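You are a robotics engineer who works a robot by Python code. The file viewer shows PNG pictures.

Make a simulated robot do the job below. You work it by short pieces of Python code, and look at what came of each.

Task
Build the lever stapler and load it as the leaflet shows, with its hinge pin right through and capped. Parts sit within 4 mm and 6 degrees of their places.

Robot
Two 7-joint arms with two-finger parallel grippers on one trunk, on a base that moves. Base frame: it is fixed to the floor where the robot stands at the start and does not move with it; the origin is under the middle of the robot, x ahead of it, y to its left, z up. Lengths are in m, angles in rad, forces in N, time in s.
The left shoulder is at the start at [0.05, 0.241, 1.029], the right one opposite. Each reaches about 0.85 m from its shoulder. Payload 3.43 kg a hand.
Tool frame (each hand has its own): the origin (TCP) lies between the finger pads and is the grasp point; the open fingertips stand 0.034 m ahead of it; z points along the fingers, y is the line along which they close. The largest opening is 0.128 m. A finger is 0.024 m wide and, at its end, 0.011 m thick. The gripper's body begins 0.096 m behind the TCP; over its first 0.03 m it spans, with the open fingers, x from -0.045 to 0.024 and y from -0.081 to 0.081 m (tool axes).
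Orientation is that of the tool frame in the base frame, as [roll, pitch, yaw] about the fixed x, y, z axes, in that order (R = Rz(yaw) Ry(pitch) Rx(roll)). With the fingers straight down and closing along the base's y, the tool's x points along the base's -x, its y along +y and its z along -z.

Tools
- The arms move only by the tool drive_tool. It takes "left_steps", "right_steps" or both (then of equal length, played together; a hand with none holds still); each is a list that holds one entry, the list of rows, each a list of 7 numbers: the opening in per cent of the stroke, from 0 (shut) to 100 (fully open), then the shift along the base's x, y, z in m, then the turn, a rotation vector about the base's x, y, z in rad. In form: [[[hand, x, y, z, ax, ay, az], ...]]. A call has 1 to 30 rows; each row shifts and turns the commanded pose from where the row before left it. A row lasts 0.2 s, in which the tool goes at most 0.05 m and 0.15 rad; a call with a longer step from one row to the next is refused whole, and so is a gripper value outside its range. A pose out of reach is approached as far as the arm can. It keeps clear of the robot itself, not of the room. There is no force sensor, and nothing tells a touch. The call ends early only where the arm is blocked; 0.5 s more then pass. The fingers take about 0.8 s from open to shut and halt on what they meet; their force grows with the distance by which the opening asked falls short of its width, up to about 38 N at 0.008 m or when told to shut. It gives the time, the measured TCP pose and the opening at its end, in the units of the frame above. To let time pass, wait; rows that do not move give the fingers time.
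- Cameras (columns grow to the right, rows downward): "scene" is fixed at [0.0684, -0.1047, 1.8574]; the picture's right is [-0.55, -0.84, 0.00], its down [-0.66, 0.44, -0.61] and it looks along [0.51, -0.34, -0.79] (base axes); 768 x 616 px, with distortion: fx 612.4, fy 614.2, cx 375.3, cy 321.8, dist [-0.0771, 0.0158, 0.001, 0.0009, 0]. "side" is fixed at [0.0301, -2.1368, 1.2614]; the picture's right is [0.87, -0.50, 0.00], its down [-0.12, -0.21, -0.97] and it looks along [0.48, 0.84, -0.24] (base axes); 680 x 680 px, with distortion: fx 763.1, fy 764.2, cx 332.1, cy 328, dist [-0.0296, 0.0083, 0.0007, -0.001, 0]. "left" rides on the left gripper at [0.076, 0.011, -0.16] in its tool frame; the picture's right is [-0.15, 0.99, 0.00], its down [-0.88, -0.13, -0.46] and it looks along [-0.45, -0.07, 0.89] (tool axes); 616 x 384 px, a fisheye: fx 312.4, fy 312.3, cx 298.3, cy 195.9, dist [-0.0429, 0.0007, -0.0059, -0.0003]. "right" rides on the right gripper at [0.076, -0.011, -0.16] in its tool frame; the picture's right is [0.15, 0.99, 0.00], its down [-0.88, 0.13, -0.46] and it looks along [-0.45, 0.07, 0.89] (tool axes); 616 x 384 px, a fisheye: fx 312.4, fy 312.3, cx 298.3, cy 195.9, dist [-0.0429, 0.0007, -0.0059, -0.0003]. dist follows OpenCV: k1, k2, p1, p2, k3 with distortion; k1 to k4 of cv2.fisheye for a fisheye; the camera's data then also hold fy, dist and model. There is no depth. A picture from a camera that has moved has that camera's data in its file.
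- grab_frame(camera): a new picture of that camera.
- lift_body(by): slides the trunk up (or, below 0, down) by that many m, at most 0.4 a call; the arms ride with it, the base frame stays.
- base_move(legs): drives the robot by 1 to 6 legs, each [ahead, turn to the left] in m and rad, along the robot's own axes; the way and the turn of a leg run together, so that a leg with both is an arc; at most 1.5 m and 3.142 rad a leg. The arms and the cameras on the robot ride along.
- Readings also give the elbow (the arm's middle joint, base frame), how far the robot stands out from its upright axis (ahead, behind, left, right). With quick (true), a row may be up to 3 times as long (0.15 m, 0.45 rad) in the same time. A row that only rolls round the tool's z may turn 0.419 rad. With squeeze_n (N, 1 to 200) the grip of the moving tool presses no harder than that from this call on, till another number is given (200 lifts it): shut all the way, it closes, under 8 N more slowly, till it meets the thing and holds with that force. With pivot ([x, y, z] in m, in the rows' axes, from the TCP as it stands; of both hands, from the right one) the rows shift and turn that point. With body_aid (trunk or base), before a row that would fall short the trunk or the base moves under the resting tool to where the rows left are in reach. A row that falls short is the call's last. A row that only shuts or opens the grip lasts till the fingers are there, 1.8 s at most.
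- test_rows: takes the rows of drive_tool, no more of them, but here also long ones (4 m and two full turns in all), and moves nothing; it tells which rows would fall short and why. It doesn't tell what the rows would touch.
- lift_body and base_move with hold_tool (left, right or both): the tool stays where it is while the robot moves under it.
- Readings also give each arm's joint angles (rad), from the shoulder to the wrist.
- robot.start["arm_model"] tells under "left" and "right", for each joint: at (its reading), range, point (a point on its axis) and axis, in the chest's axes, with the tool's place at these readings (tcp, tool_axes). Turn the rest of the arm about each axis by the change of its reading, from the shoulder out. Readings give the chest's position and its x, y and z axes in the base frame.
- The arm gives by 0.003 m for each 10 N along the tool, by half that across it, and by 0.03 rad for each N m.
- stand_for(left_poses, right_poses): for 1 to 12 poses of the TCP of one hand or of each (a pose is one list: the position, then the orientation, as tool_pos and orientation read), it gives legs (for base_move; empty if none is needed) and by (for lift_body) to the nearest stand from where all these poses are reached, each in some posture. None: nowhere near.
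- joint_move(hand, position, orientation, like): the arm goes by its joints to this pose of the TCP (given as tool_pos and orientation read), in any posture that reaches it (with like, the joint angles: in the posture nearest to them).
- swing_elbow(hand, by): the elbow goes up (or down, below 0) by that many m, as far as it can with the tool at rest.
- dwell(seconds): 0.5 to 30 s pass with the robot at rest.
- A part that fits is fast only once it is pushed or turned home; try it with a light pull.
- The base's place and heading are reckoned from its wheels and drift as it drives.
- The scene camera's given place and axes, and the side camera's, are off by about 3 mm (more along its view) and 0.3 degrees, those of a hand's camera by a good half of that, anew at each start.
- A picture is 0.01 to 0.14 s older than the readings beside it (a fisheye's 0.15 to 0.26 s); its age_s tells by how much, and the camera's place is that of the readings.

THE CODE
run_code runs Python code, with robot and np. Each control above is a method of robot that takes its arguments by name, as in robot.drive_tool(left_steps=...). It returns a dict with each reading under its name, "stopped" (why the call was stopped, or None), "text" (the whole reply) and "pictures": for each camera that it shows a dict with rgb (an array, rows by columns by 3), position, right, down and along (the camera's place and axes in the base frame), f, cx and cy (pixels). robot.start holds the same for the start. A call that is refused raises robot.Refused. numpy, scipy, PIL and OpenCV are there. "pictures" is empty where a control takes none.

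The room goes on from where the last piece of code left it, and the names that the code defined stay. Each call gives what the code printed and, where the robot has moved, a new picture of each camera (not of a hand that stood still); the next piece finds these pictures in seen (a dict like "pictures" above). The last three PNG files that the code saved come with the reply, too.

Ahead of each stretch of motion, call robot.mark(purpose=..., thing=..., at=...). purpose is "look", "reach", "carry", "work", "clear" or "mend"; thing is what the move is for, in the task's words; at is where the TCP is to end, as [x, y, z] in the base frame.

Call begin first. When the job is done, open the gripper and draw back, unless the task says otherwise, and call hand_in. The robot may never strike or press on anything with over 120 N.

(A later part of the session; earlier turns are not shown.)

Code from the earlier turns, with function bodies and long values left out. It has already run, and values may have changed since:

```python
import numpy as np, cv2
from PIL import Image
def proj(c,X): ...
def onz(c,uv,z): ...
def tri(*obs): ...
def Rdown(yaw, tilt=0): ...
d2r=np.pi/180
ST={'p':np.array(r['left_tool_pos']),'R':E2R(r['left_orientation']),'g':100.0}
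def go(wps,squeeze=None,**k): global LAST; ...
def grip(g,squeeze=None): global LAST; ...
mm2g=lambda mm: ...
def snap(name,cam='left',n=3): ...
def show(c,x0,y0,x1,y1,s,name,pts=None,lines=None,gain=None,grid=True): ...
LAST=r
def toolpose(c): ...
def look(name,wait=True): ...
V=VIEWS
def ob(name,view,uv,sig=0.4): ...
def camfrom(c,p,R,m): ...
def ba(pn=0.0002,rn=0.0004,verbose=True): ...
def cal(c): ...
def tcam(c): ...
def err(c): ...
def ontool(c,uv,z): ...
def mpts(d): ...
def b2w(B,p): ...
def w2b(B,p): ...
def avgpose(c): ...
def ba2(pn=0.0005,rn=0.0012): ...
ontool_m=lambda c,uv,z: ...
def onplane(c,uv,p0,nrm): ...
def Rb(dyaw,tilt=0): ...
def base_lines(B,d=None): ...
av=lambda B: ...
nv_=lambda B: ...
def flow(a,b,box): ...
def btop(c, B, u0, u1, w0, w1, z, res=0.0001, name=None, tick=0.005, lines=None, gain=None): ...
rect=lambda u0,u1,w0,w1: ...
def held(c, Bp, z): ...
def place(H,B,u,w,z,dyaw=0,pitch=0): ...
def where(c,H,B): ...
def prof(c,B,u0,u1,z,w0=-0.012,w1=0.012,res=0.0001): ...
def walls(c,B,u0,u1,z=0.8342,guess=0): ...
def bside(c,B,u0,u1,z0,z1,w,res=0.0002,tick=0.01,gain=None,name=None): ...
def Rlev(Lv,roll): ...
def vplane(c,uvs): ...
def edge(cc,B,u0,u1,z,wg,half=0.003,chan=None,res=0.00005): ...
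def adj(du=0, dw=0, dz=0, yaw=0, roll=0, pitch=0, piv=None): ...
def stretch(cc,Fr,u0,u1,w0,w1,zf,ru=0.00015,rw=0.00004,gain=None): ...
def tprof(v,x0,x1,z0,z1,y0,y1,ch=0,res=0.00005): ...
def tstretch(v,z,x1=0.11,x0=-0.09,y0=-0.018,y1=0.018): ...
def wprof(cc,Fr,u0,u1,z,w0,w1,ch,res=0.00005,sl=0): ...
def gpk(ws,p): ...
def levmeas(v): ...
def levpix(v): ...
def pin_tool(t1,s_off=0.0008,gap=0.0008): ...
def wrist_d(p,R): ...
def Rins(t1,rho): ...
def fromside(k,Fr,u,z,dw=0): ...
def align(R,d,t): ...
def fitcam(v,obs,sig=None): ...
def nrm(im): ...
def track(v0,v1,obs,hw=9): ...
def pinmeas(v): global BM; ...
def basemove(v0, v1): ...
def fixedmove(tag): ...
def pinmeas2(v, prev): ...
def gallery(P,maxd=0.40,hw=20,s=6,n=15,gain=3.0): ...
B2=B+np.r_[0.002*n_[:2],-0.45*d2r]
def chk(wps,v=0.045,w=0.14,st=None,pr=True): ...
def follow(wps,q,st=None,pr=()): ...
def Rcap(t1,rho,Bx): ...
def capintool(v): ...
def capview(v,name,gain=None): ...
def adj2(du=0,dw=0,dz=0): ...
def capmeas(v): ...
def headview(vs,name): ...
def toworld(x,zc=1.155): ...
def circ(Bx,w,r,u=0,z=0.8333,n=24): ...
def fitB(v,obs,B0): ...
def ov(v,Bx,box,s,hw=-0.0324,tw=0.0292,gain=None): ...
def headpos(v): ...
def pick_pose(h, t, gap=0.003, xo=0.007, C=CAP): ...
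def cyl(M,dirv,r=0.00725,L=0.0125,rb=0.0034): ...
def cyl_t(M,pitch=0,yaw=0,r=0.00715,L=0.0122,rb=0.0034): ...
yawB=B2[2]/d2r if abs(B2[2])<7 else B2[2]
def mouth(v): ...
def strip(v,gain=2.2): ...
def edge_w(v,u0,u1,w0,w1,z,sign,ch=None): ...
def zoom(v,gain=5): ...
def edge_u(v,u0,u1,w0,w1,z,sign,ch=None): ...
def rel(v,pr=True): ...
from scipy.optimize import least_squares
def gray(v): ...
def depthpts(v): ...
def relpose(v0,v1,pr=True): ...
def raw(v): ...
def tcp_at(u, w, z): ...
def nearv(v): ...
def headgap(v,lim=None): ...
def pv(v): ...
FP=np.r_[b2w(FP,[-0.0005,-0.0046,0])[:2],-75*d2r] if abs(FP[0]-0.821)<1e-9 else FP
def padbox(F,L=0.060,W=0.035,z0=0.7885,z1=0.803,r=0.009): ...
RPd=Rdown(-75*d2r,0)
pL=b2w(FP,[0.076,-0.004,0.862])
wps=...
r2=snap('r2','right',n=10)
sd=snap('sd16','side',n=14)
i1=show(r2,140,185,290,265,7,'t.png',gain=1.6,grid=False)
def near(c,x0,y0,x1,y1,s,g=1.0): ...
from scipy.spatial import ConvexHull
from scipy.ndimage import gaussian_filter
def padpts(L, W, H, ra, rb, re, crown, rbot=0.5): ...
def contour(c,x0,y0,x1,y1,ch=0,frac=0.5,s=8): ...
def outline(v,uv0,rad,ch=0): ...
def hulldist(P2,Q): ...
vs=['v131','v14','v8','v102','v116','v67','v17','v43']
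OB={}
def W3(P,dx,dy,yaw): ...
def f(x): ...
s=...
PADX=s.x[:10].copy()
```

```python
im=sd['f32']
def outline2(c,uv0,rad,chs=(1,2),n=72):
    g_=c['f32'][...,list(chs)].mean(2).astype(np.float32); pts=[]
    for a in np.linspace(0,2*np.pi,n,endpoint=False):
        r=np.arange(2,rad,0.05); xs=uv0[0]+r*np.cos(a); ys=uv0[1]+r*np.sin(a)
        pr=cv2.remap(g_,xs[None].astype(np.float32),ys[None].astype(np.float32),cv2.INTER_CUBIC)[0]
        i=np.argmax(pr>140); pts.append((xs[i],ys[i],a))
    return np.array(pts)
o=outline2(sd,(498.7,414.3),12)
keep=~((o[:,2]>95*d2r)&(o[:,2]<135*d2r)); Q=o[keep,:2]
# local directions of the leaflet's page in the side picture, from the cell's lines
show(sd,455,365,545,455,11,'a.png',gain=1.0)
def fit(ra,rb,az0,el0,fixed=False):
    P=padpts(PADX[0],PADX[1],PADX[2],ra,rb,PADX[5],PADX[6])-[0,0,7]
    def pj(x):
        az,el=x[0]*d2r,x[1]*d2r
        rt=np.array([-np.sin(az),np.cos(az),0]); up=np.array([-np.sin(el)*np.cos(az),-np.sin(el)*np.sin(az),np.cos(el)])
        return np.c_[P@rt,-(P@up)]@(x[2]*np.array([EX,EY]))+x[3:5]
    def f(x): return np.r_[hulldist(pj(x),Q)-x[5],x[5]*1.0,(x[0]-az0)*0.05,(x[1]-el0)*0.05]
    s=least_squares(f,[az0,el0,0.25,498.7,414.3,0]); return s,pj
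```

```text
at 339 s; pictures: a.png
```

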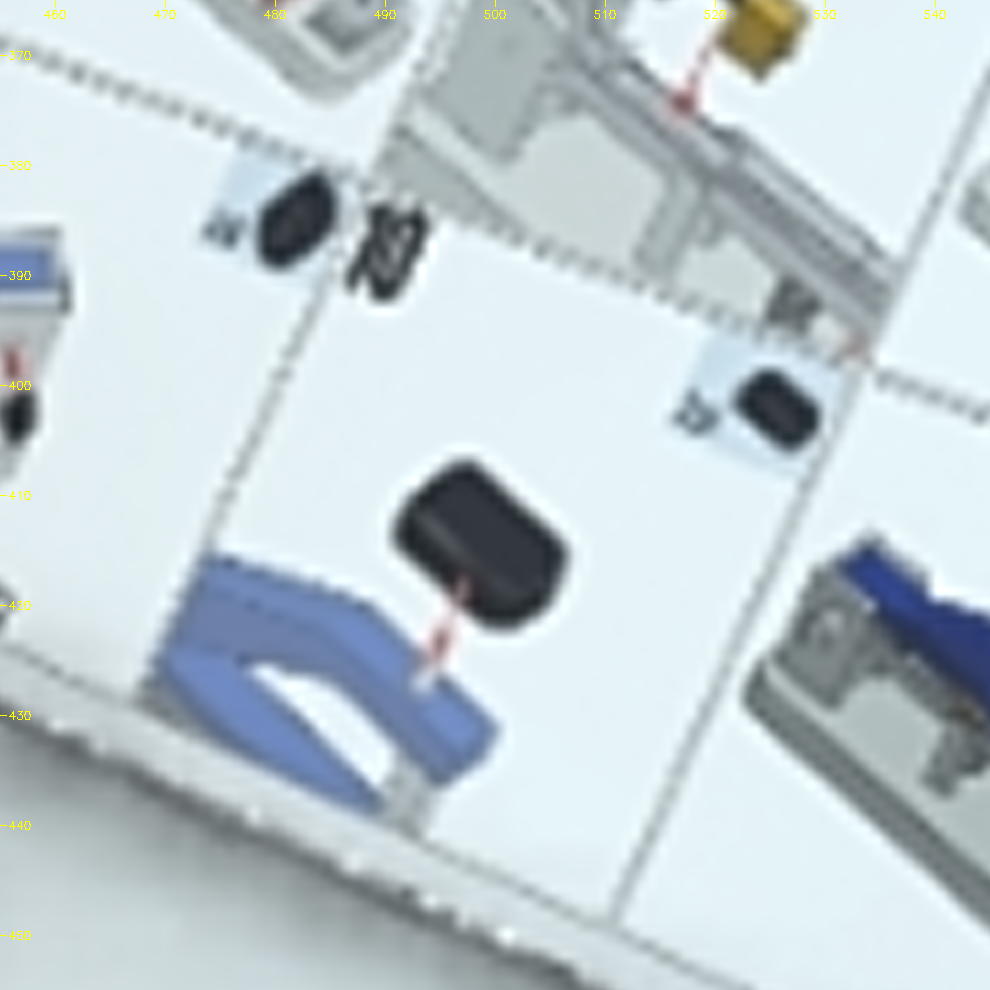

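```python
nodes={(0,0):(488.8,277.5),(1,0):(530.8,287),(2,0):(577.5,297.5),(3,0):(630.8,308.8),(1,2):(488,381.5),(2,2):(533.7,398),(1,3):(467,429.3),(2,3):(511,448.7),(3,3):(560.8,472),(4,3):(618,498.8)}
G=np.array(list(nodes.keys()),np.float32); UV=np.array(list(nodes.values()),np.float32)
Hh,_=cv2.findHomography(G,UV); Kc=np.array([[763.1,0,332.1],[0,764.2,328],[0,0,1]]); Mh=np.linalg.inv(Kc)@Hh
asp=np.linalg.norm(Mh[:,1])/np.linalg.norm(Mh[:,0]); print('aspect',asp,'cos',Mh[:,0]@Mh[:,1]/np.linalg.norm(Mh[:,0])/np.linalg.norm(Mh[:,1]))
hp=lambda g: cv2.perspectiveTransform(np.array([[g]],np.float64),Hh)[0,0]
g0=cv2.perspectiveTransform(np.array([[[498.7,414.3]]]),np.linalg.inv(Hh))[0,0]
EX=(hp(g0+[0.01,0])-hp(g0-[0.01,0])); EY=(hp(g0+[0,0.01])-hp(g0-[0,0.01]))/asp; nrm=np.linalg.norm(EY); EX/=nrm; EY/=nrm; print(EX,EY)
S=260; T=np.array([[1/S,0,0],[0,1/(S*asp),0],[0,0,1]])
page=cv2.warpPerspective(np.clip(sd['f32'],0,255).astype(np.uint8),Hh@T,(4*S,int(3*S*asp)),flags=cv2.INTER_CUBIC|cv2.WARP_INVERSE_MAP)
Image.fromarray(page).save('a.png')
ims=[]
for name,(ra,rb) in {'round end at nose':(PADX[4],PADX[3]),'round end at hinge':(PADX[3],PADX[4]),'sym':(10.7,10.7)}.items():
    s,pj=fit(ra,rb,-55,40); print(name,np.round(s.x,2),'rms',np.round(np.sqrt(np.mean(s.fun[:len(Q)]**2)),3))
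    P2=pj(s.x); h=ConvexHull(P2); im=show(sd,488,404,510,426,20,'t.png',gain=1.0,grid=False)
    cv2.polylines(im,[((P2[h.vertices]-[488,404])*20*16).astype(np.int32)],True,(0,255,0),1,cv2.LINE_AA,4)
    for q in Q: cv2.circle(im,tuple(((q-[488,404])*20).astype(int)),2,(255,0,0),-1)
    ims.append(im)
Image.fromarray(np.hstack(ims)).save('b.png')
```

```text
aspect 0.8976095932864314 cos 0.027479983510700214
[0.7311 0.3041] [-0.4044  0.9146]
round end at nose [-66.57  41.35   0.3  498.92 414.49   0.26] rms 0.066
round end at hinge [-66.57  41.24   0.3  498.76 414.37   0.3 ] rms 0.144
sym [-66.52  41.32   0.3  498.84 414.43   0.27] rms 0.097
at 339 s; pictures: a.png, t.png, b.png
```

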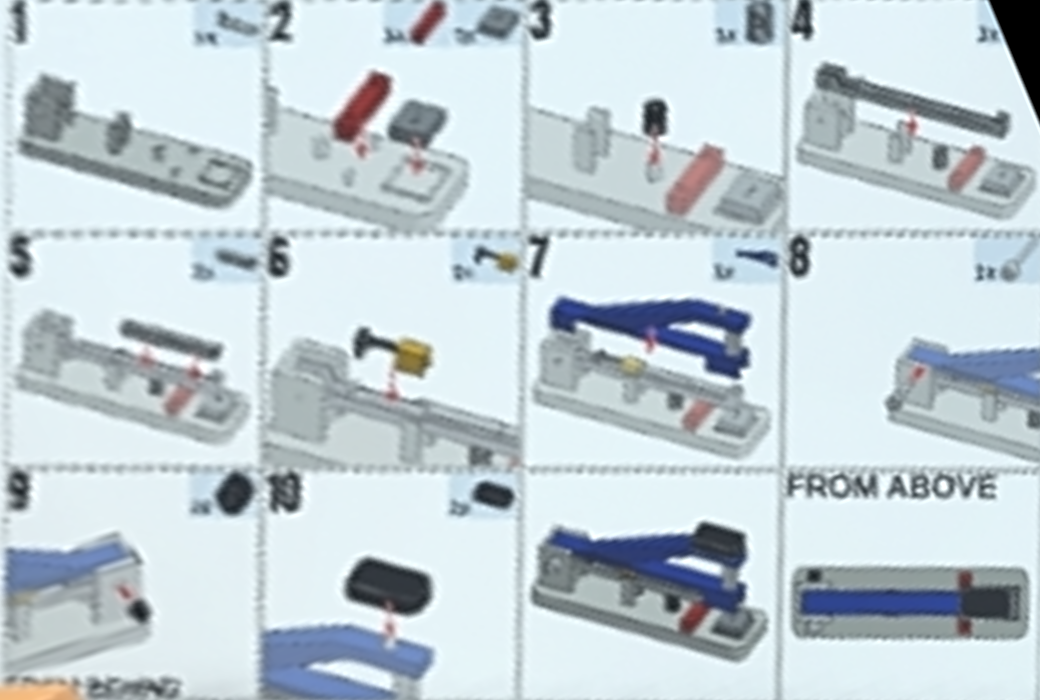

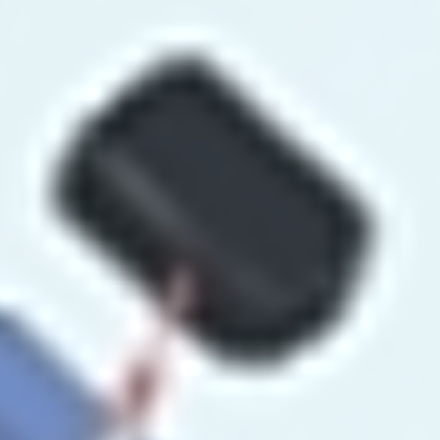

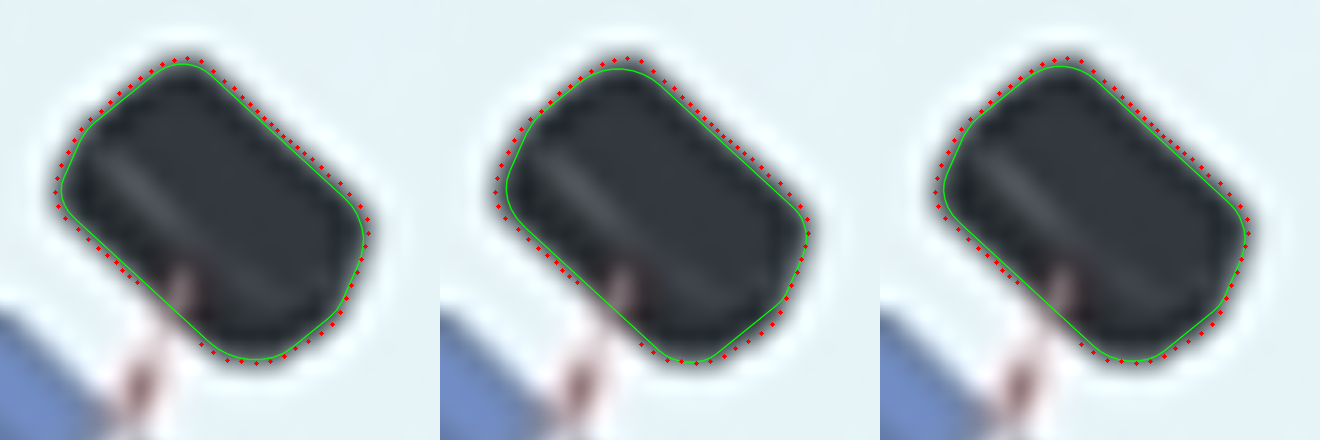

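```python
sc=snap('sc8','scene',n=3)
X,res=tri((sc,(363.5,166)),(sd,(361,236.5))); X=X+[0.003,-0.017,0]; print('leaflet top left',X,res,w2b(B2,X))
Y=onz(sc,(401,287),0.781)+[0.003,-0.017,0]; print('bottom left',Y,w2b(B2,Y))
Y=onz(sc,(355,243),0.781)+[0.003,-0.017,0]; print('foot back',Y,w2b(B2,Y))
q0=np.array(LAST['left_joint angles'])
pG=b2w(FP,[0,0,0.825]); pT=b2w(B2,[0.195,0,0.945])
def sweep(p0,p1,h0,h1,n=4): return [(p0+(p1-p0)*f,Rdown((h0+(h1-h0)*f)*d2r,0),None) for f in np.linspace(0,1,n+1)[1:]]
A=[(pG,RPd,None),(pG+[0,0,0.08],RPd,None)]+sweep(pG+[0,0,0.08],pT+[0,0,0.02],-75,-242.3)+[(pT,None,None)]
Bq=sweep(ST['p'],pG+[0,0,0.03],-75,105)+[(pG,None,None),(pG+[0,0,0.08],None,None)]+sweep(pG+[0,0,0.08],pT+[0,0,0.02],105,-62.3)+[(pT,None,None)]
for nm,W_ in (('b',A),('a',Bq)):
    print(nm); chk(W_)
    for o in follow(W_,q0): print('   ',o)
```

```text
leaflet top left [ 0.9567 -0.6738  1.0437] [array([-0.1, -0.9]), array([-0.5,  0.7])] [ 0.3116 -0.0873  1.0437]
bottom left [ 0.8174 -0.6837  0.781 ] [ 0.2556 -0.2152  0.781 ]
foot back [ 0.9973 -0.6706  0.781 ] [ 0.3277 -0.0498  0.781 ]
b
26 rows; wrist 0.375 0.509 | left hand would fall short: row 24, 25 (row 24: joint 7 at its end (1 is at the shoulder); short by 0.012 m and 0.07 rad; another posture of the arm reaches the last pose; with body_aid the robot looks for a place from which the rows are in reach)
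    (np.float64(0.0), np.float64(0.56), array([ 1.08,  1.84, -1.48,  1.85,  1.59, -1.16, -0.94]))
    (np.float64(0.0), np.float64(0.61), array([ 1.13,  1.91, -1.28,  1.89,  1.67, -1.4 , -0.96]))
    (np.float64(0.0), np.float64(0.45), array([ 1.09,  1.65, -1.09,  1.92,  1.6 , -1.55, -1.4 ]))
    (np.float64(0.0), np.float64(0.31), array([ 1.33,  1.32, -1.22,  1.83,  1.54, -1.7 , -1.91]))
    (np.float64(0.0), np.float64(0.32), array([ 1.71,  1.01, -1.64,  1.62,  1.64, -1.61, -2.53]))
    (np.float64(0.062), np.float64(0.0), array([ 1.64,  0.68, -1.52,  1.29,  1.6 , -1.68, -3.  ]))
    (np.float64(0.0613), np.float64(0.0), array([ 1.62,  0.68, -1.54,  1.3 ,  1.59, -1.63, -3.  ]))
a
48 rows; wrist 0.369 0.509 | every row is in reach
    (np.float64(0.0), np.float64(0.54), array([ 1.12,  1.78, -1.36,  1.95,  1.57, -1.32,  0.02]))
    (np.float64(0.0), np.float64(0.56), array([ 1.08,  1.81, -1.36,  1.93,  1.59, -1.29,  0.75]))
    (np.float64(0.0), np.float64(0.59), array([ 1.05,  1.85, -1.36,  1.9 ,  1.61, -1.25,  1.47]))
    (np.float64(0.0), np.float64(0.61), array([ 1.02,  1.88, -1.36,  1.87,  1.63, -1.22,  2.2 ]))
    (np.float64(0.0), np.float64(0.66), array([ 1.  ,  1.84, -1.42,  1.85,  1.61, -1.14,  2.2 ]))
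    (np.float64(0.0), np.float64(0.62), array([ 1.05,  1.92, -1.23,  1.89,  1.69, -1.37,  2.18]))
    (np.float64(0.0), np.float64(0.46), array([ 1.02,  1.65, -1.03,  1.92,  1.61, -1.55,  1.75]))
    (np.float64(0.0), np.float64(0.29), array([ 1.29,  1.32, -1.17,  1.83,  1.54, -1.71,  1.23]))
    (np.float64(0.0), np.float64(0.31), array([ 1.7 ,  1.01, -1.63,  1.63,  1.64, -1.62,  0.62]))
    (np.float64(0.0), np.float64(0.41), array([ 1.82,  0.66, -1.82,  1.29,  1.78, -1.54, -0.13]))
    (np.float64(0.0), np.float64(0.52), array([ 1.8 ,  0.66, -1.85,  1.3 ,  1.78, -1.49, -0.12]))
at 339 s; pictures: scene, side
```

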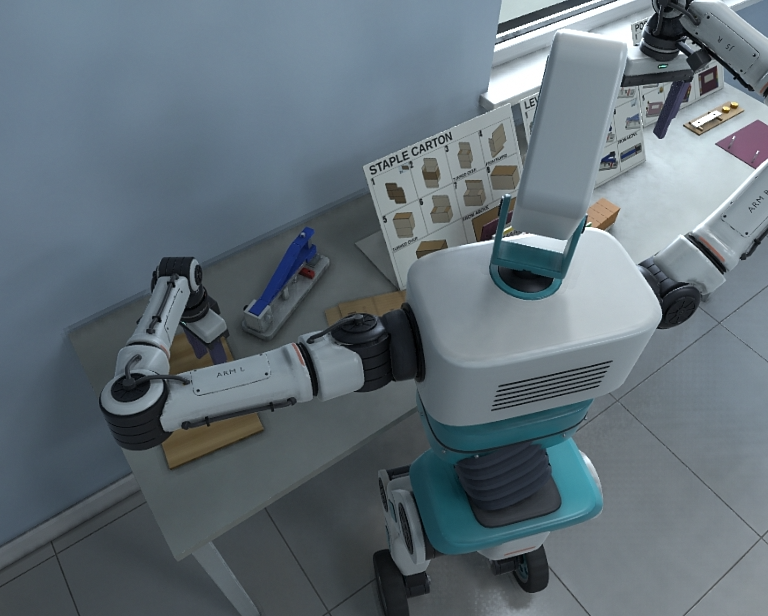

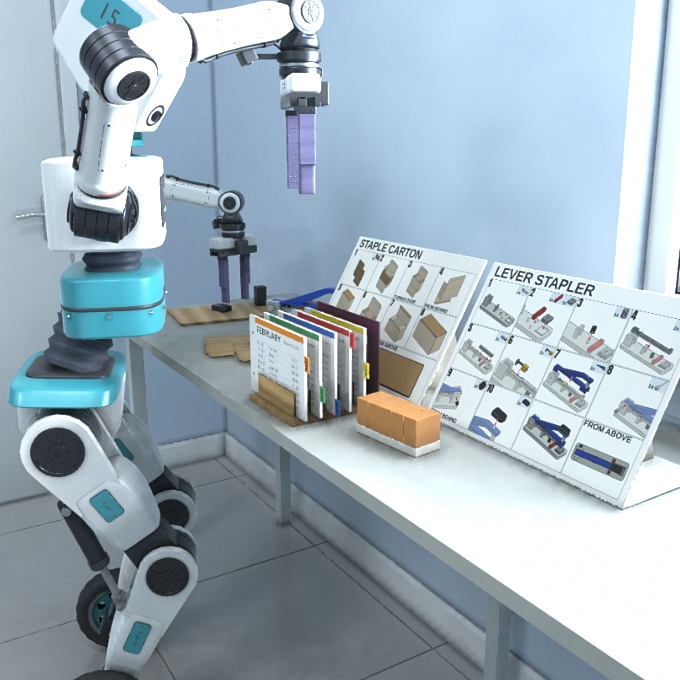

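```python
FP2=np.r_[b2w(FP,[-0.0008,0.0006,0])[:2],FP[2]+0.37*d2r]
hG=FP2[2]/d2r+180
pG=b2w(FP2,[0,0,0.8232])-np.array([-0.002,0.001,0])
p0=ST['p'].copy(); pH=pG+[0,0,0.022]
wps=[]
for f in np.linspace(0,1,9)[1:]:
    p=p0+(pH-p0)*np.array([f,f,f**3]); wps.append((p,Rdown((-75+(hG+75)*f)*d2r,0),mm2g(56)))
chk(wps,w=0.145)
robot.mark(purpose='reach', thing='pad', at=[float(x) for x in pG])
go(wps,w=0.145)
c=look('v132')
def fitpad(v,F0,z0=0.7885,cam=None,mask=None,pr=True):
    k=cam or cal(v); P=padpts(*PADX[:7])
    def W(x):
        F=np.r_[b2w(F0,[x[0]*1e-3,x[1]*1e-3,0])[:2],F0[2]+x[2]*d2r]
        return F,np.c_[F[0]+1e-3*(P[:,0]*np.cos(F[2])-P[:,1]*np.sin(F[2])),F[1]+1e-3*(P[:,0]*np.sin(F[2])+P[:,1]*np.cos(F[2])),z0+P[:,2]*1e-3]
    P2=proj(k,W([0,0,0])[1]); uv=P2.mean(0); o=outline(v,uv,np.abs(P2-uv).max()*1.3+3)
    o=o[(abs(hulldist(P2,o[:,:2]))<5)&(o[:,2]>0.25*np.median(o[:,2]))][:,:2]
    if mask is not None: o=o[mask(o)]
    s=least_squares(lambda x:hulldist(proj(k,W(x)[1]),o),np.zeros(3),loss='cauchy',f_scale=0.4)
    F,PW=W(s.x); P2=proj(k,PW); h=ConvexHull(P2)
    x0,y0=int(uv[0])-70,int(uv[1])-70; im=show(k,x0,y0,x0+140,y0+140,6,'t.png',gain=3)
    cv2.polylines(im,[((P2[h.vertices]-[x0,y0])*6*16).astype(np.int32)],True,(0,255,0),1,cv2.LINE_AA,4)
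    for q in o: cv2.circle(im,tuple(((q-[x0,y0])*6).astype(int)),1,(255,0,0),-1)
    Image.fromarray(im).save('a.png')
    if pr: print(v,'fit',np.round(s.x,2),'n',len(o),'med',np.round(np.median(abs(s.fun)),2))
    return F
F132=fitpad('v132',FP2); c=V['v132']
print('pad centre in tool',c['cR'].T@(b2w(F132,[0,0,0.7885])-c['cp']))
```

```text
23 rows; wrist 0.369 0.396 | every row is in reach
t 343.8 stop None p [ 0.8165 -0.145   0.8463] err mm [-2.3  3.8  1.1] rot deg [ 0.07  0.41 -0.14] open 0.0566 q [1.131, 1.869, -1.443, 1.859, 1.611, -1.258, 2.19] el [0.5452, -0.0653, 1.1736]
v132 cam-tool [ 0.8166 -0.1458  0.848 ] err mm [-2.2  3.   2.8] rot [ 0.1   0.32 -0.27] open 0.0566
v132 fit [-0.43 -0.67 -0.13] n 80 med 0.3
pad centre in tool [0.0017 0.0007 0.0595]
at 344 s; pictures: scene, left, side, t.png, a.png
```

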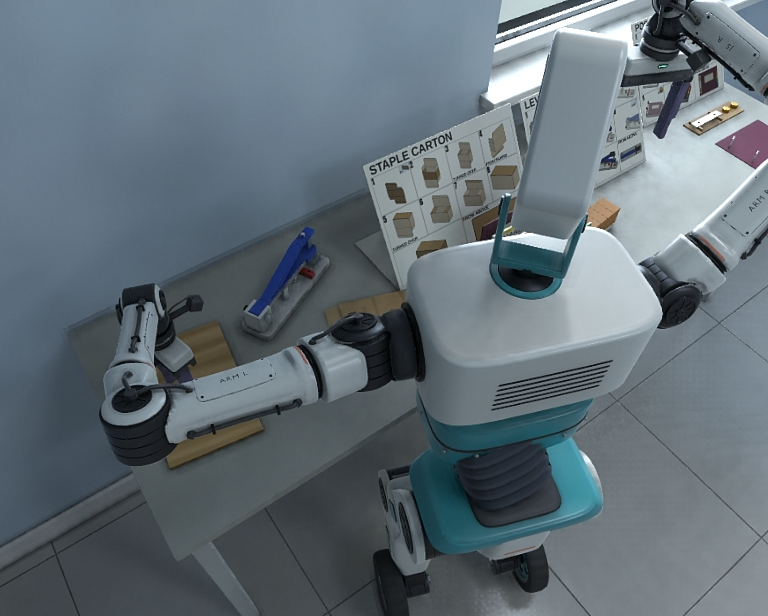

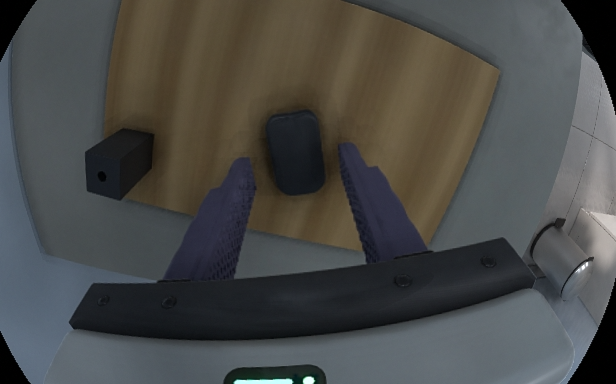

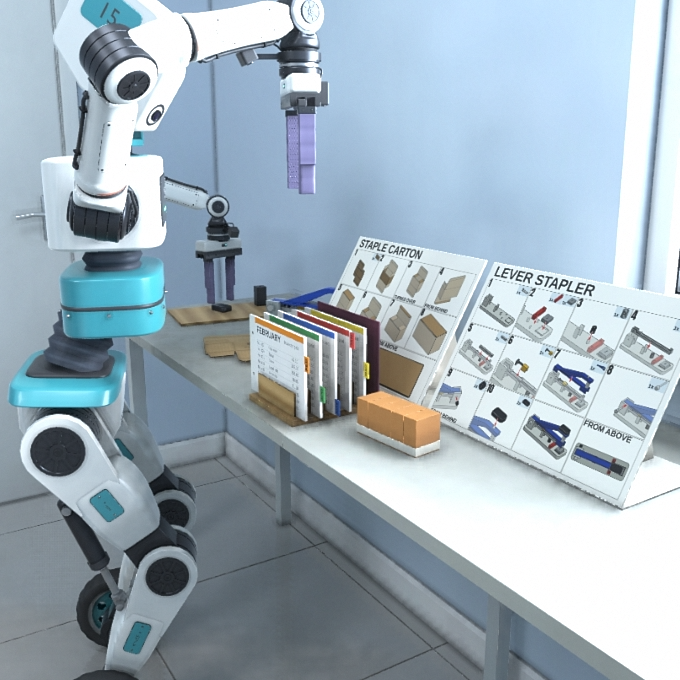

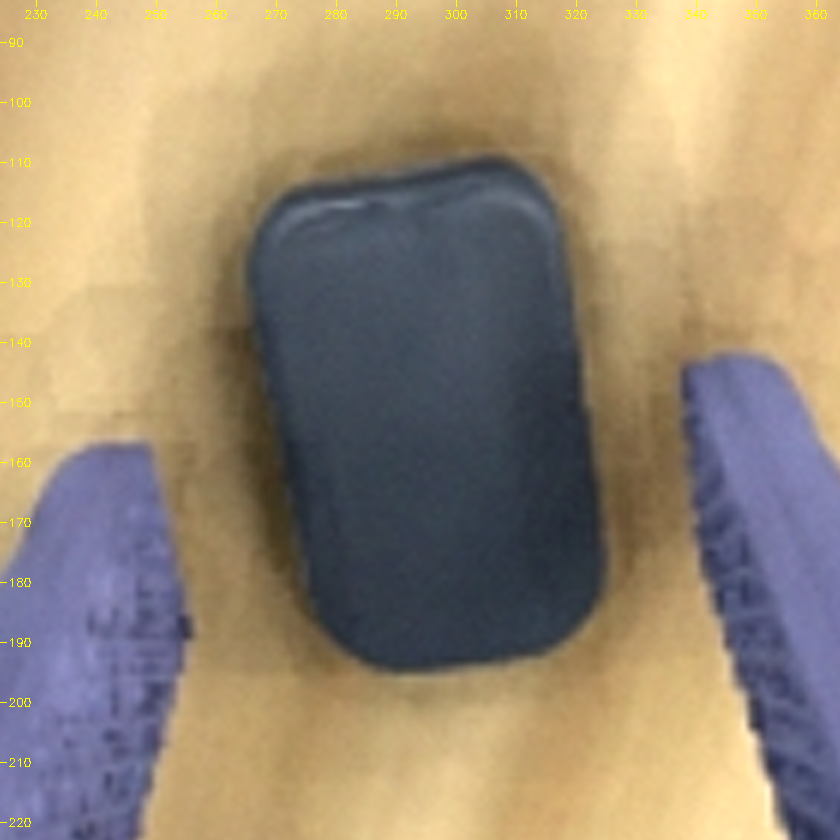

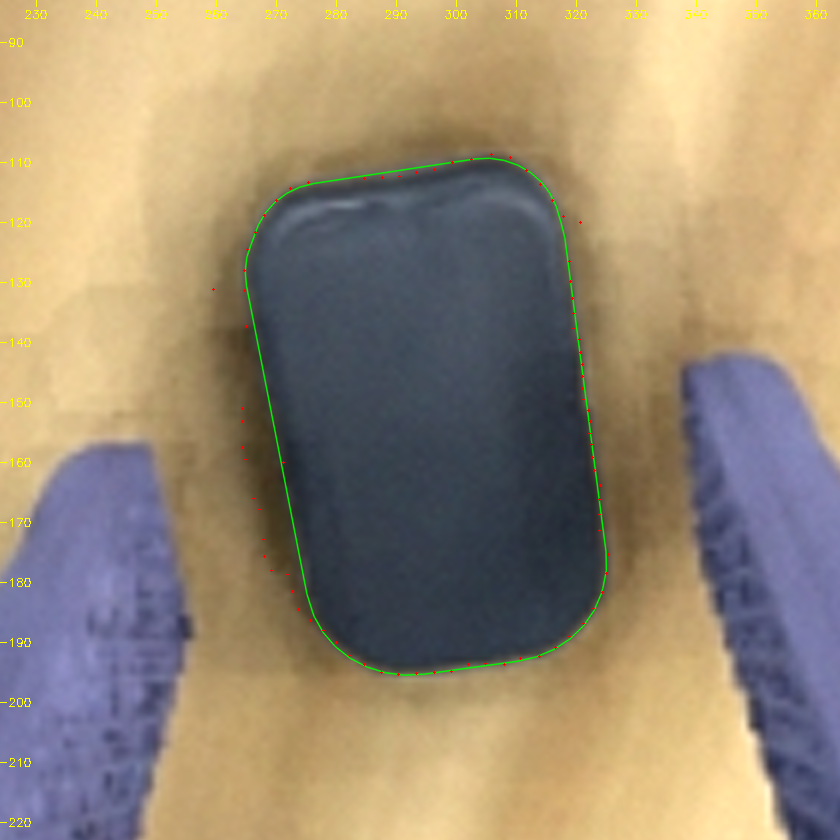

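```python
c=V['v132']; dxy=c['cR']@np.array([0.0015,0.0006,0]); dxy[2]=-0.0222
go([(ST['p']+dxy,None,mm2g(48))],v=0.012)
c=look('v133'); F133=fitpad('v133',F132); print('pad centre in tool',c['cR'].T@(b2w(F133,[0,0,0.7885])-c['cp']),c['tp'])
grip(0,squeeze=200)
c=look('v134')
i1=show(cal('v133'),230,95,370,235,4,'t.png',gain=3); i2=show(cal('v134'),230,95,370,235,4,'t.png',gain=3)
Image.fromarray(np.hstack([i1,i2])).save('b.png')
```

```text
t 345.3 stop None p [ 0.8172 -0.1485  0.8236] err mm [-1.4  1.9  0.6] rot deg [0.18 0.44 0.15] open 0.0474 q [1.101, 1.841, -1.487, 1.85, 1.59, -1.189, 2.213] el [0.5525, -0.0672, 1.1741]
v133 cam-tool [ 0.817  -0.1481  0.8251] err mm [-1.6  2.3  2.1] rot [0.16 0.38 0.12] open 0.0474
v133 fit [-0.59  0.72  0.17] n 51 med 0.22
pad centre in tool [-0.0012 -0.0001  0.0366] [ 0.8173 -0.1484  0.8238]
t 347.0 stop None p [ 0.8166 -0.1484  0.8223] err mm [-2.   2.  -0.7] rot deg [0.18 0.44 0.15] open 0.0335 q [1.1, 1.841, -1.487, 1.848, 1.59, -1.185, 2.213] el [0.5525, -0.0672, 1.1741]
v134 cam-tool [ 0.8177 -0.1471  0.8232] err mm [-0.9  3.2  0.2] rot [0.13 0.33 0.13] open 0.0335
at 348 s; pictures: scene, left, side, a.png, t.png, b.png
```

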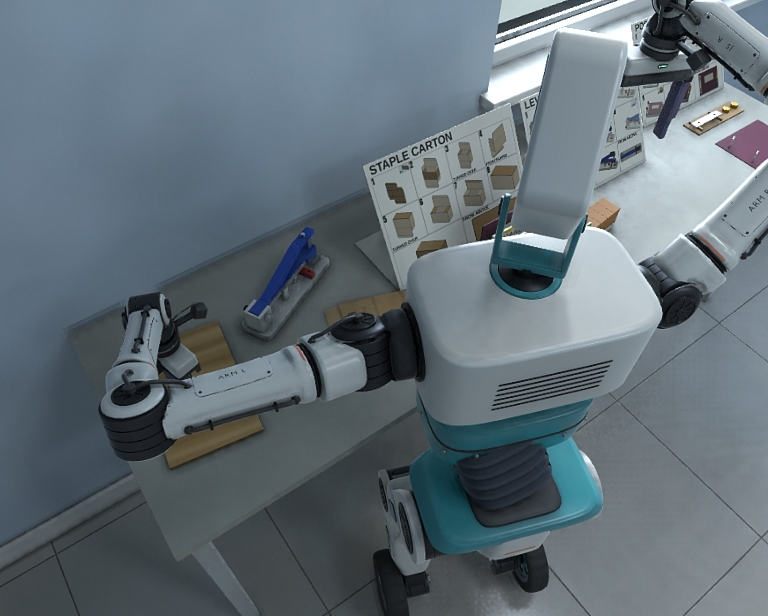

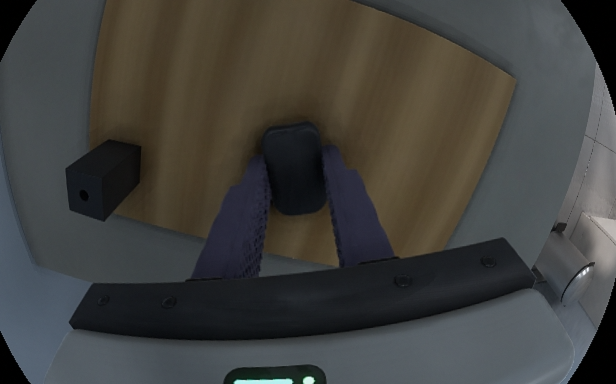

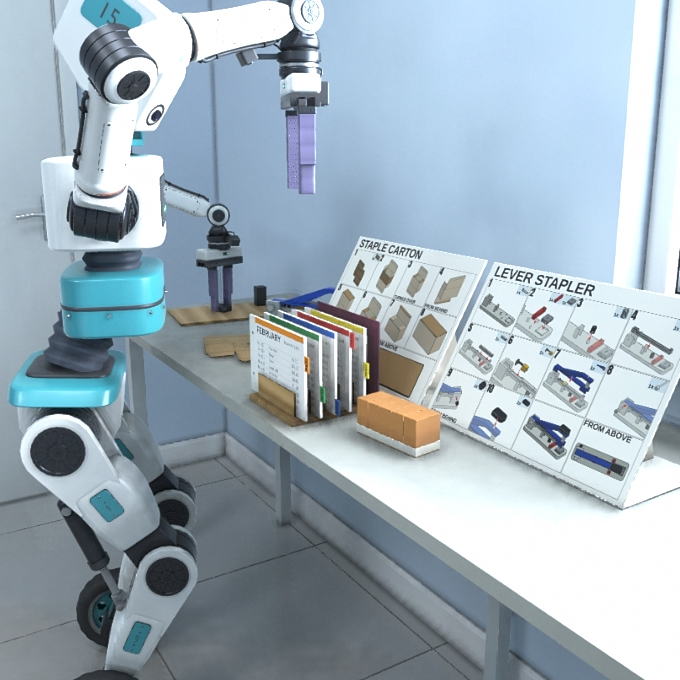

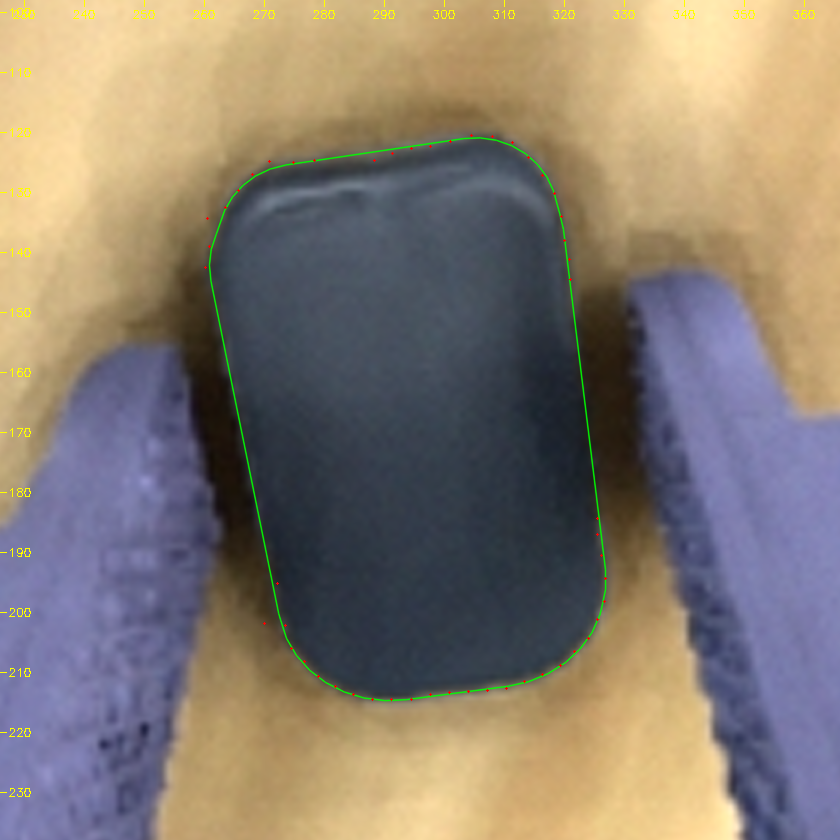

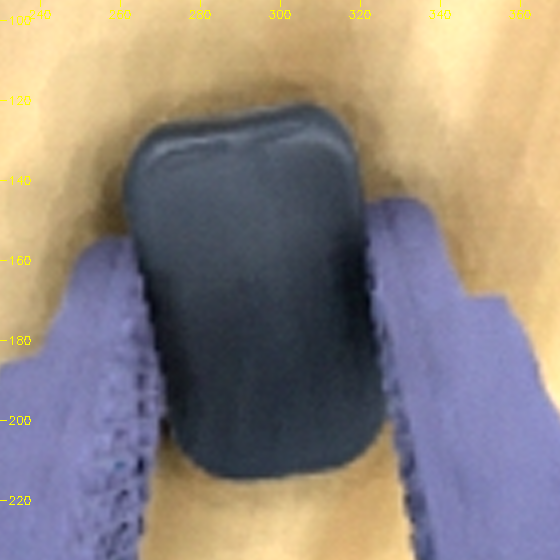

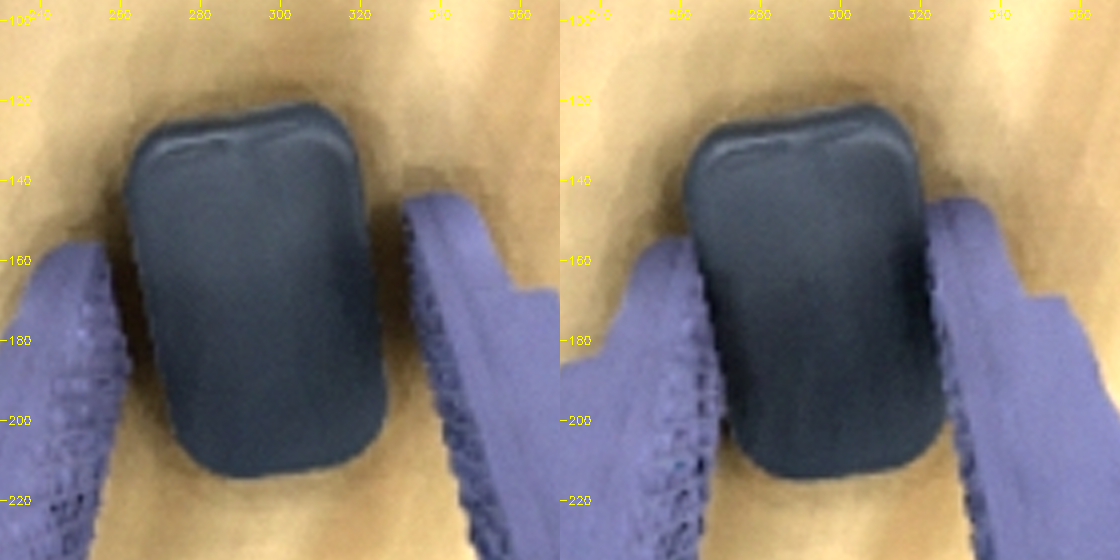

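```python
RB=Rdown(yawB*d2r,0)
p0=ST['p'].copy(); pE=b2w(B2,[0.132,0,0.951])-np.array([-0.0015,0.001,0])
wps=[(p0+[0,0,0.02],None,None)]
for f in np.linspace(0,1,9)[1:]:
    p=p0+(pE-p0)*f; p[2]=p0[2]+0.02+(pE[2]-p0[2]-0.02)*(1-(1-f)**2); wps.append((p,Rdown((hG+(yawB-hG)*f)*d2r,0),None))
chk(wps,v=0.03,w=0.145)
robot.mark(purpose='carry', thing='pad', at=[float(x) for x in b2w(B2,[0.195,0,0.93])])
go(wps,v=0.03,w=0.145)
c=look('v135'); print(w2b(B2,c['cp']),w2b(B2,c['tp']))
btop(cal('v135'),B2,0.06,0.235,-0.04,0.04,0.895,res=0.00016,gain=2.2,tick=0.01,name='a.png');
```

```text
22 rows; wrist 0.381 0.467 | every row is in reach
t 352.3 stop None p [ 0.95   -0.4738  0.9512] err mm [-2.   1.5  0.2] rot deg [-0.18 -0.39 -0.19] open 0.0335 q [1.48, 0.874, -1.286, 1.536, 1.501, -1.777, -0.082] el [0.7769, -0.236, 1.1271]
v135 cam-tool [ 0.9513 -0.4729  0.9518] err mm [-0.7  2.3  0.8] rot [-0.15 -0.32 -0.01] open 0.0335
[0.1312 0.0014 0.9518] [ 0.1309 -0.0001  0.9512]
at 353 s; pictures: scene, left, side, a.png
```

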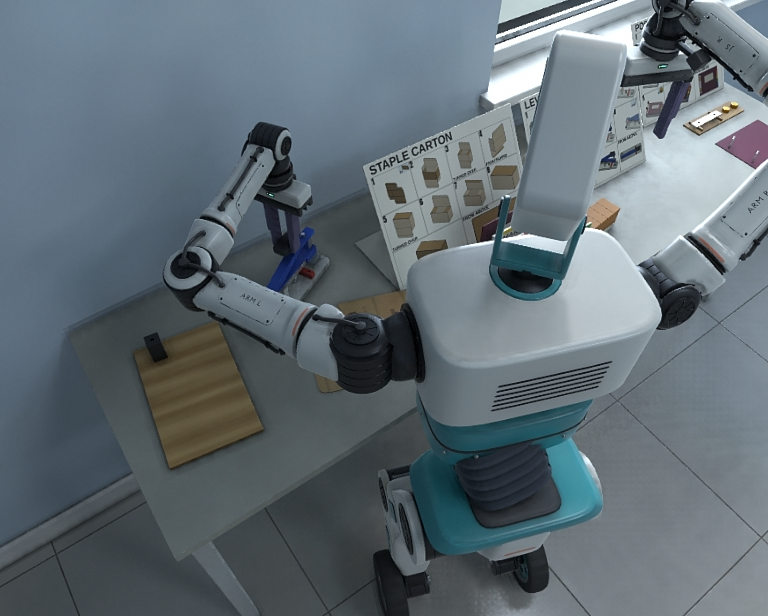

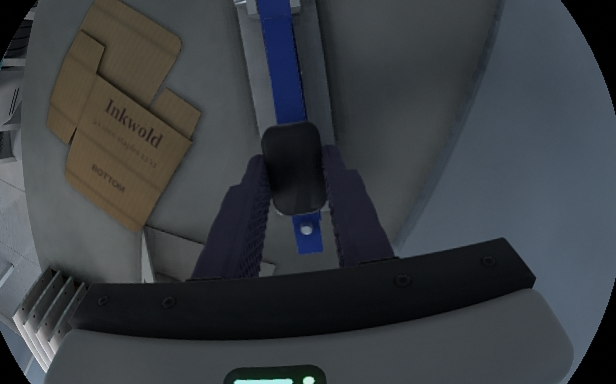

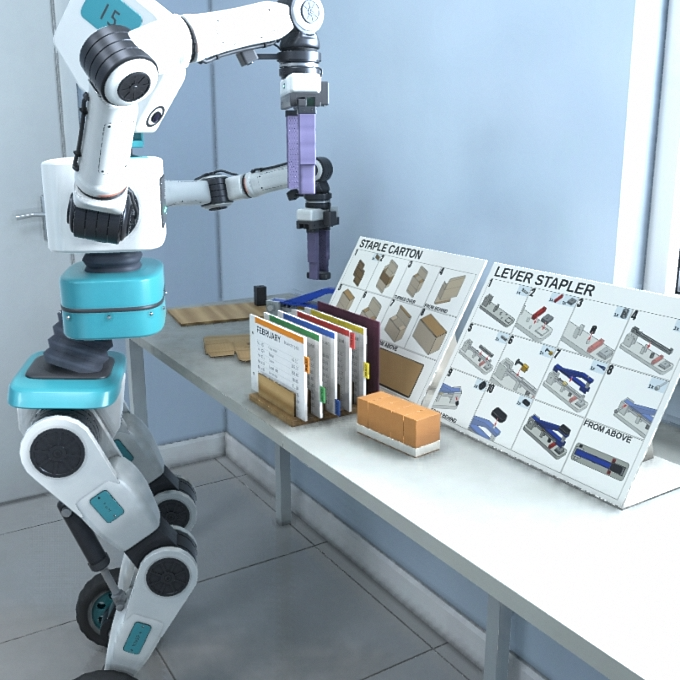

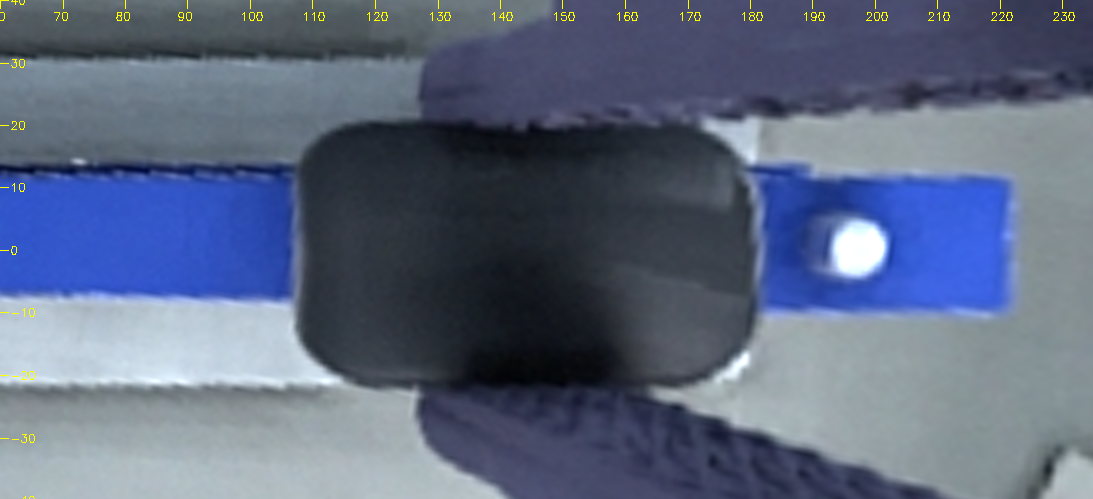

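```python
def pegpts(u,w,z0,r,h,ch,rt):
    a=np.linspace(0,2*np.pi,24,endpoint=False); P=[]
    for rr,z in ((r,0),(r,h-ch),(rt,h)): P+= [b2w(B2,[(u+rr*np.cos(t))*1e-3,(w+rr*np.sin(t))*1e-3,(z0+z)*1e-3]) for t in a]
    return np.array(P)
def flat(u0,u1,w,z,hw=10.6): return [b2w(B2,np.array([a,w+b,z])*1e-3) for a,b in ((u0,-hw),(u1,-hw),(u1,hw),(u0,hw),(u0,-hw))]
ims=[]
for v in ('v135','v116','v126','v75'):
    k=cal(v); P=pegpts(193.3,0.6,895.8,5.0,9,2.5,3.2); P2=proj(k,P); uv=P2.mean(0); x0,y0=int(uv[0])-28,int(uv[1])-28
    im=show(k,x0,y0,x0+56,y0+56,9,'t.png',gain=2.0,lines=[flat(164.8,221.4,0.6,895.8)])
    for i in (0,48): cv2.polylines(im,[((P2[i:i+24]-[x0,y0])*9*16).astype(np.int32)],True,(255,0,0),1,cv2.LINE_AA,4)
    ims.append(im)
Image.fromarray(np.vstack([np.hstack(ims[:2]),np.hstack(ims[2:])])).save('a.png')
PP=padpts(*PADX[:7])
def padtool(x,y,z,yaw=0):
    c_,s_=np.cos(yaw*d2r),np.sin(yaw*d2r)
    return np.c_[x+PP[:,0]*c_-PP[:,1]*s_,y+PP[:,0]*s_+PP[:,1]*c_,z-PP[:,2]]*1e-3
ims=[]
for v in ('v134','v135'):
    k=tcam(v); P2=proj(k,padtool(-0.8,0,35.2)); h=ConvexHull(P2); im=show(k,250,112,340,224,6,'t.png',gain=3)
    cv2.polylines(im,[((P2[h.vertices]-[250,112])*6*16).astype(np.int32)],True,(0,255,0),1,cv2.LINE_AA,4); ims.append(im)
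Image.fromarray(np.hstack(ims)).save('b.png')
```

```text
at 353 s; pictures: a.png, t.png, b.png
```

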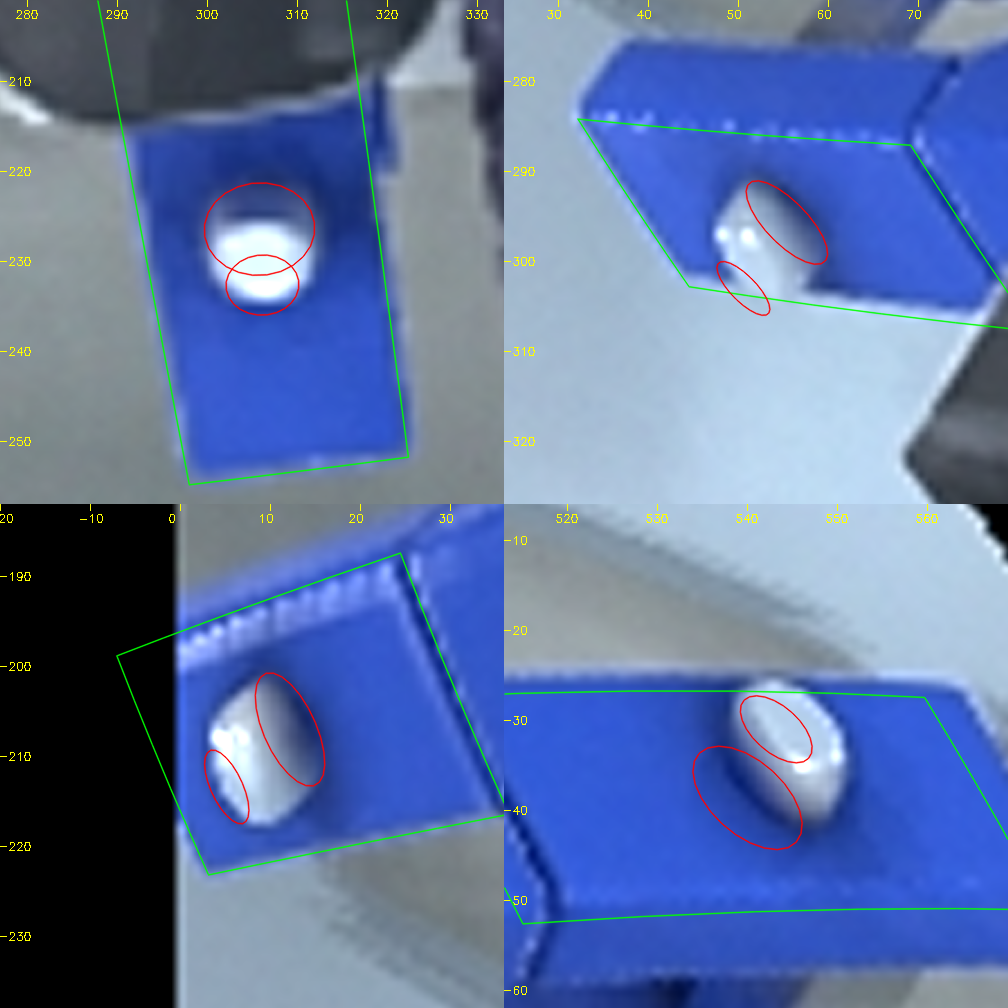

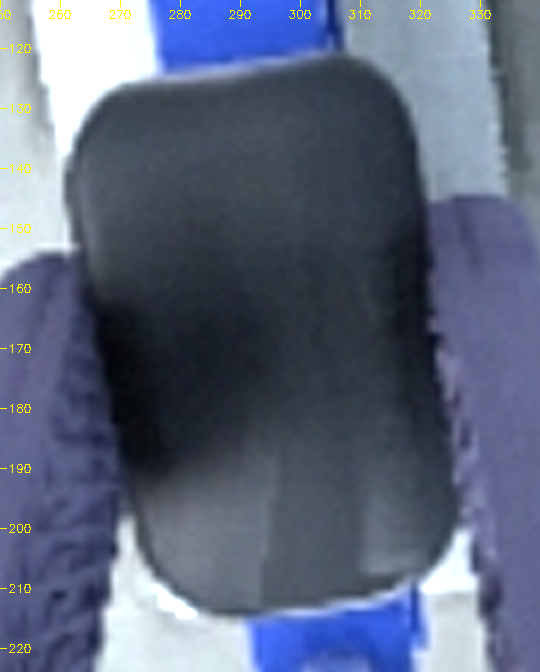

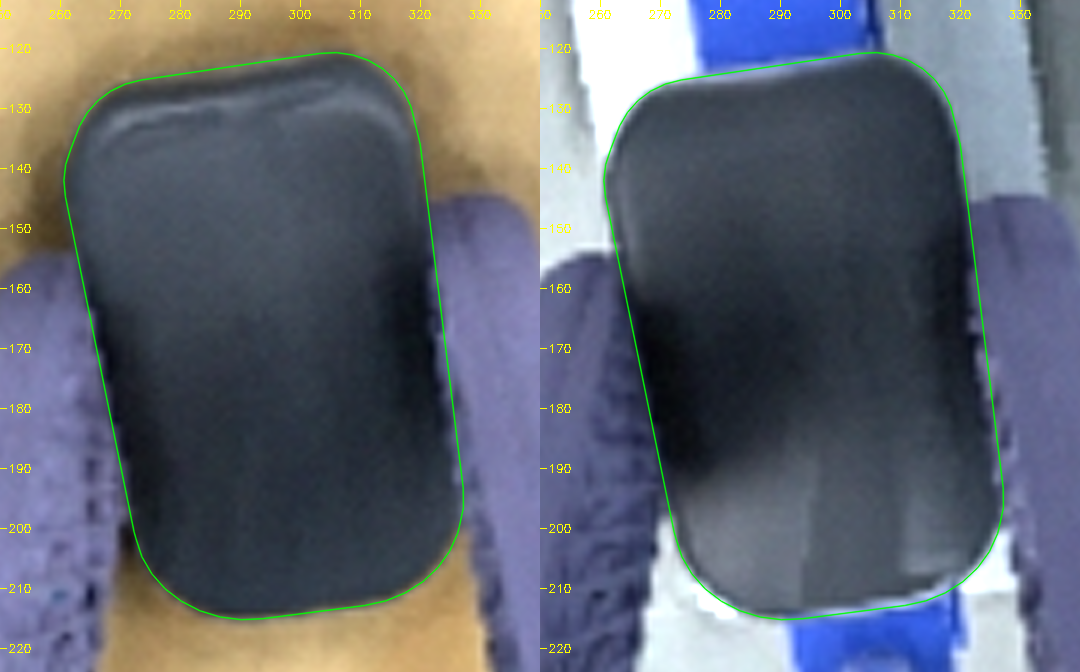

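```python
PB=np.array([-0.0008,0,0.0352])
c=V['v135']; now=w2b(B2,c['cp']+c['cR']@PB); print(now)
du=192.4-now[0]*1000; dw=0.65-now[1]*1000; dz=909.3-(now[2]*1000-0.3); print(du,dw,dz)
go([(adj2(du*0.7,dw*0.7,dz*0.3),None,None),(adj2(du,dw,dz),None,None)],v=0.018)
c=look('v136')
for p,R in ((c['cp'],c['cR']),(c['tp'],c['tR'])): print(np.round(w2b(B2,p+R@PB)*1000,1))
a=btop(cal('v135'),B2,0.09,0.235,-0.045,0.045,0.8958,res=0.00016,gain=2.2,tick=0.01)
b=btop(cal('v136'),B2,0.09,0.235,-0.045,0.045,0.8958,res=0.00016,gain=2.2,tick=0.01)
Image.fromarray(np.vstack([a,b])).save('a.png')
```

```text
[0.1322 0.0015 0.9166]
60.230640303560364 -0.8404105732728574 -7.038875588572182
t 354.2 stop None p [ 0.9781 -0.5275  0.945 ] err mm [-1.1  1.5  1. ] rot deg [-0.16 -0.32 -0.07] open 0.0335 q [1.478, 0.681, -1.307, 1.326, 1.447, -1.745, -0.101] el [0.7981, -0.2923, 1.1334]
v136 cam-tool [ 0.9773 -0.5276  0.9446] err mm [-2.   1.4  0.6] rot [-0.17 -0.33 -0.08] open 0.0335
[192.6  -0.9 909.4]
[192.7  -0.2 909.8]
at 355 s; pictures: scene, left, side, a.png
```

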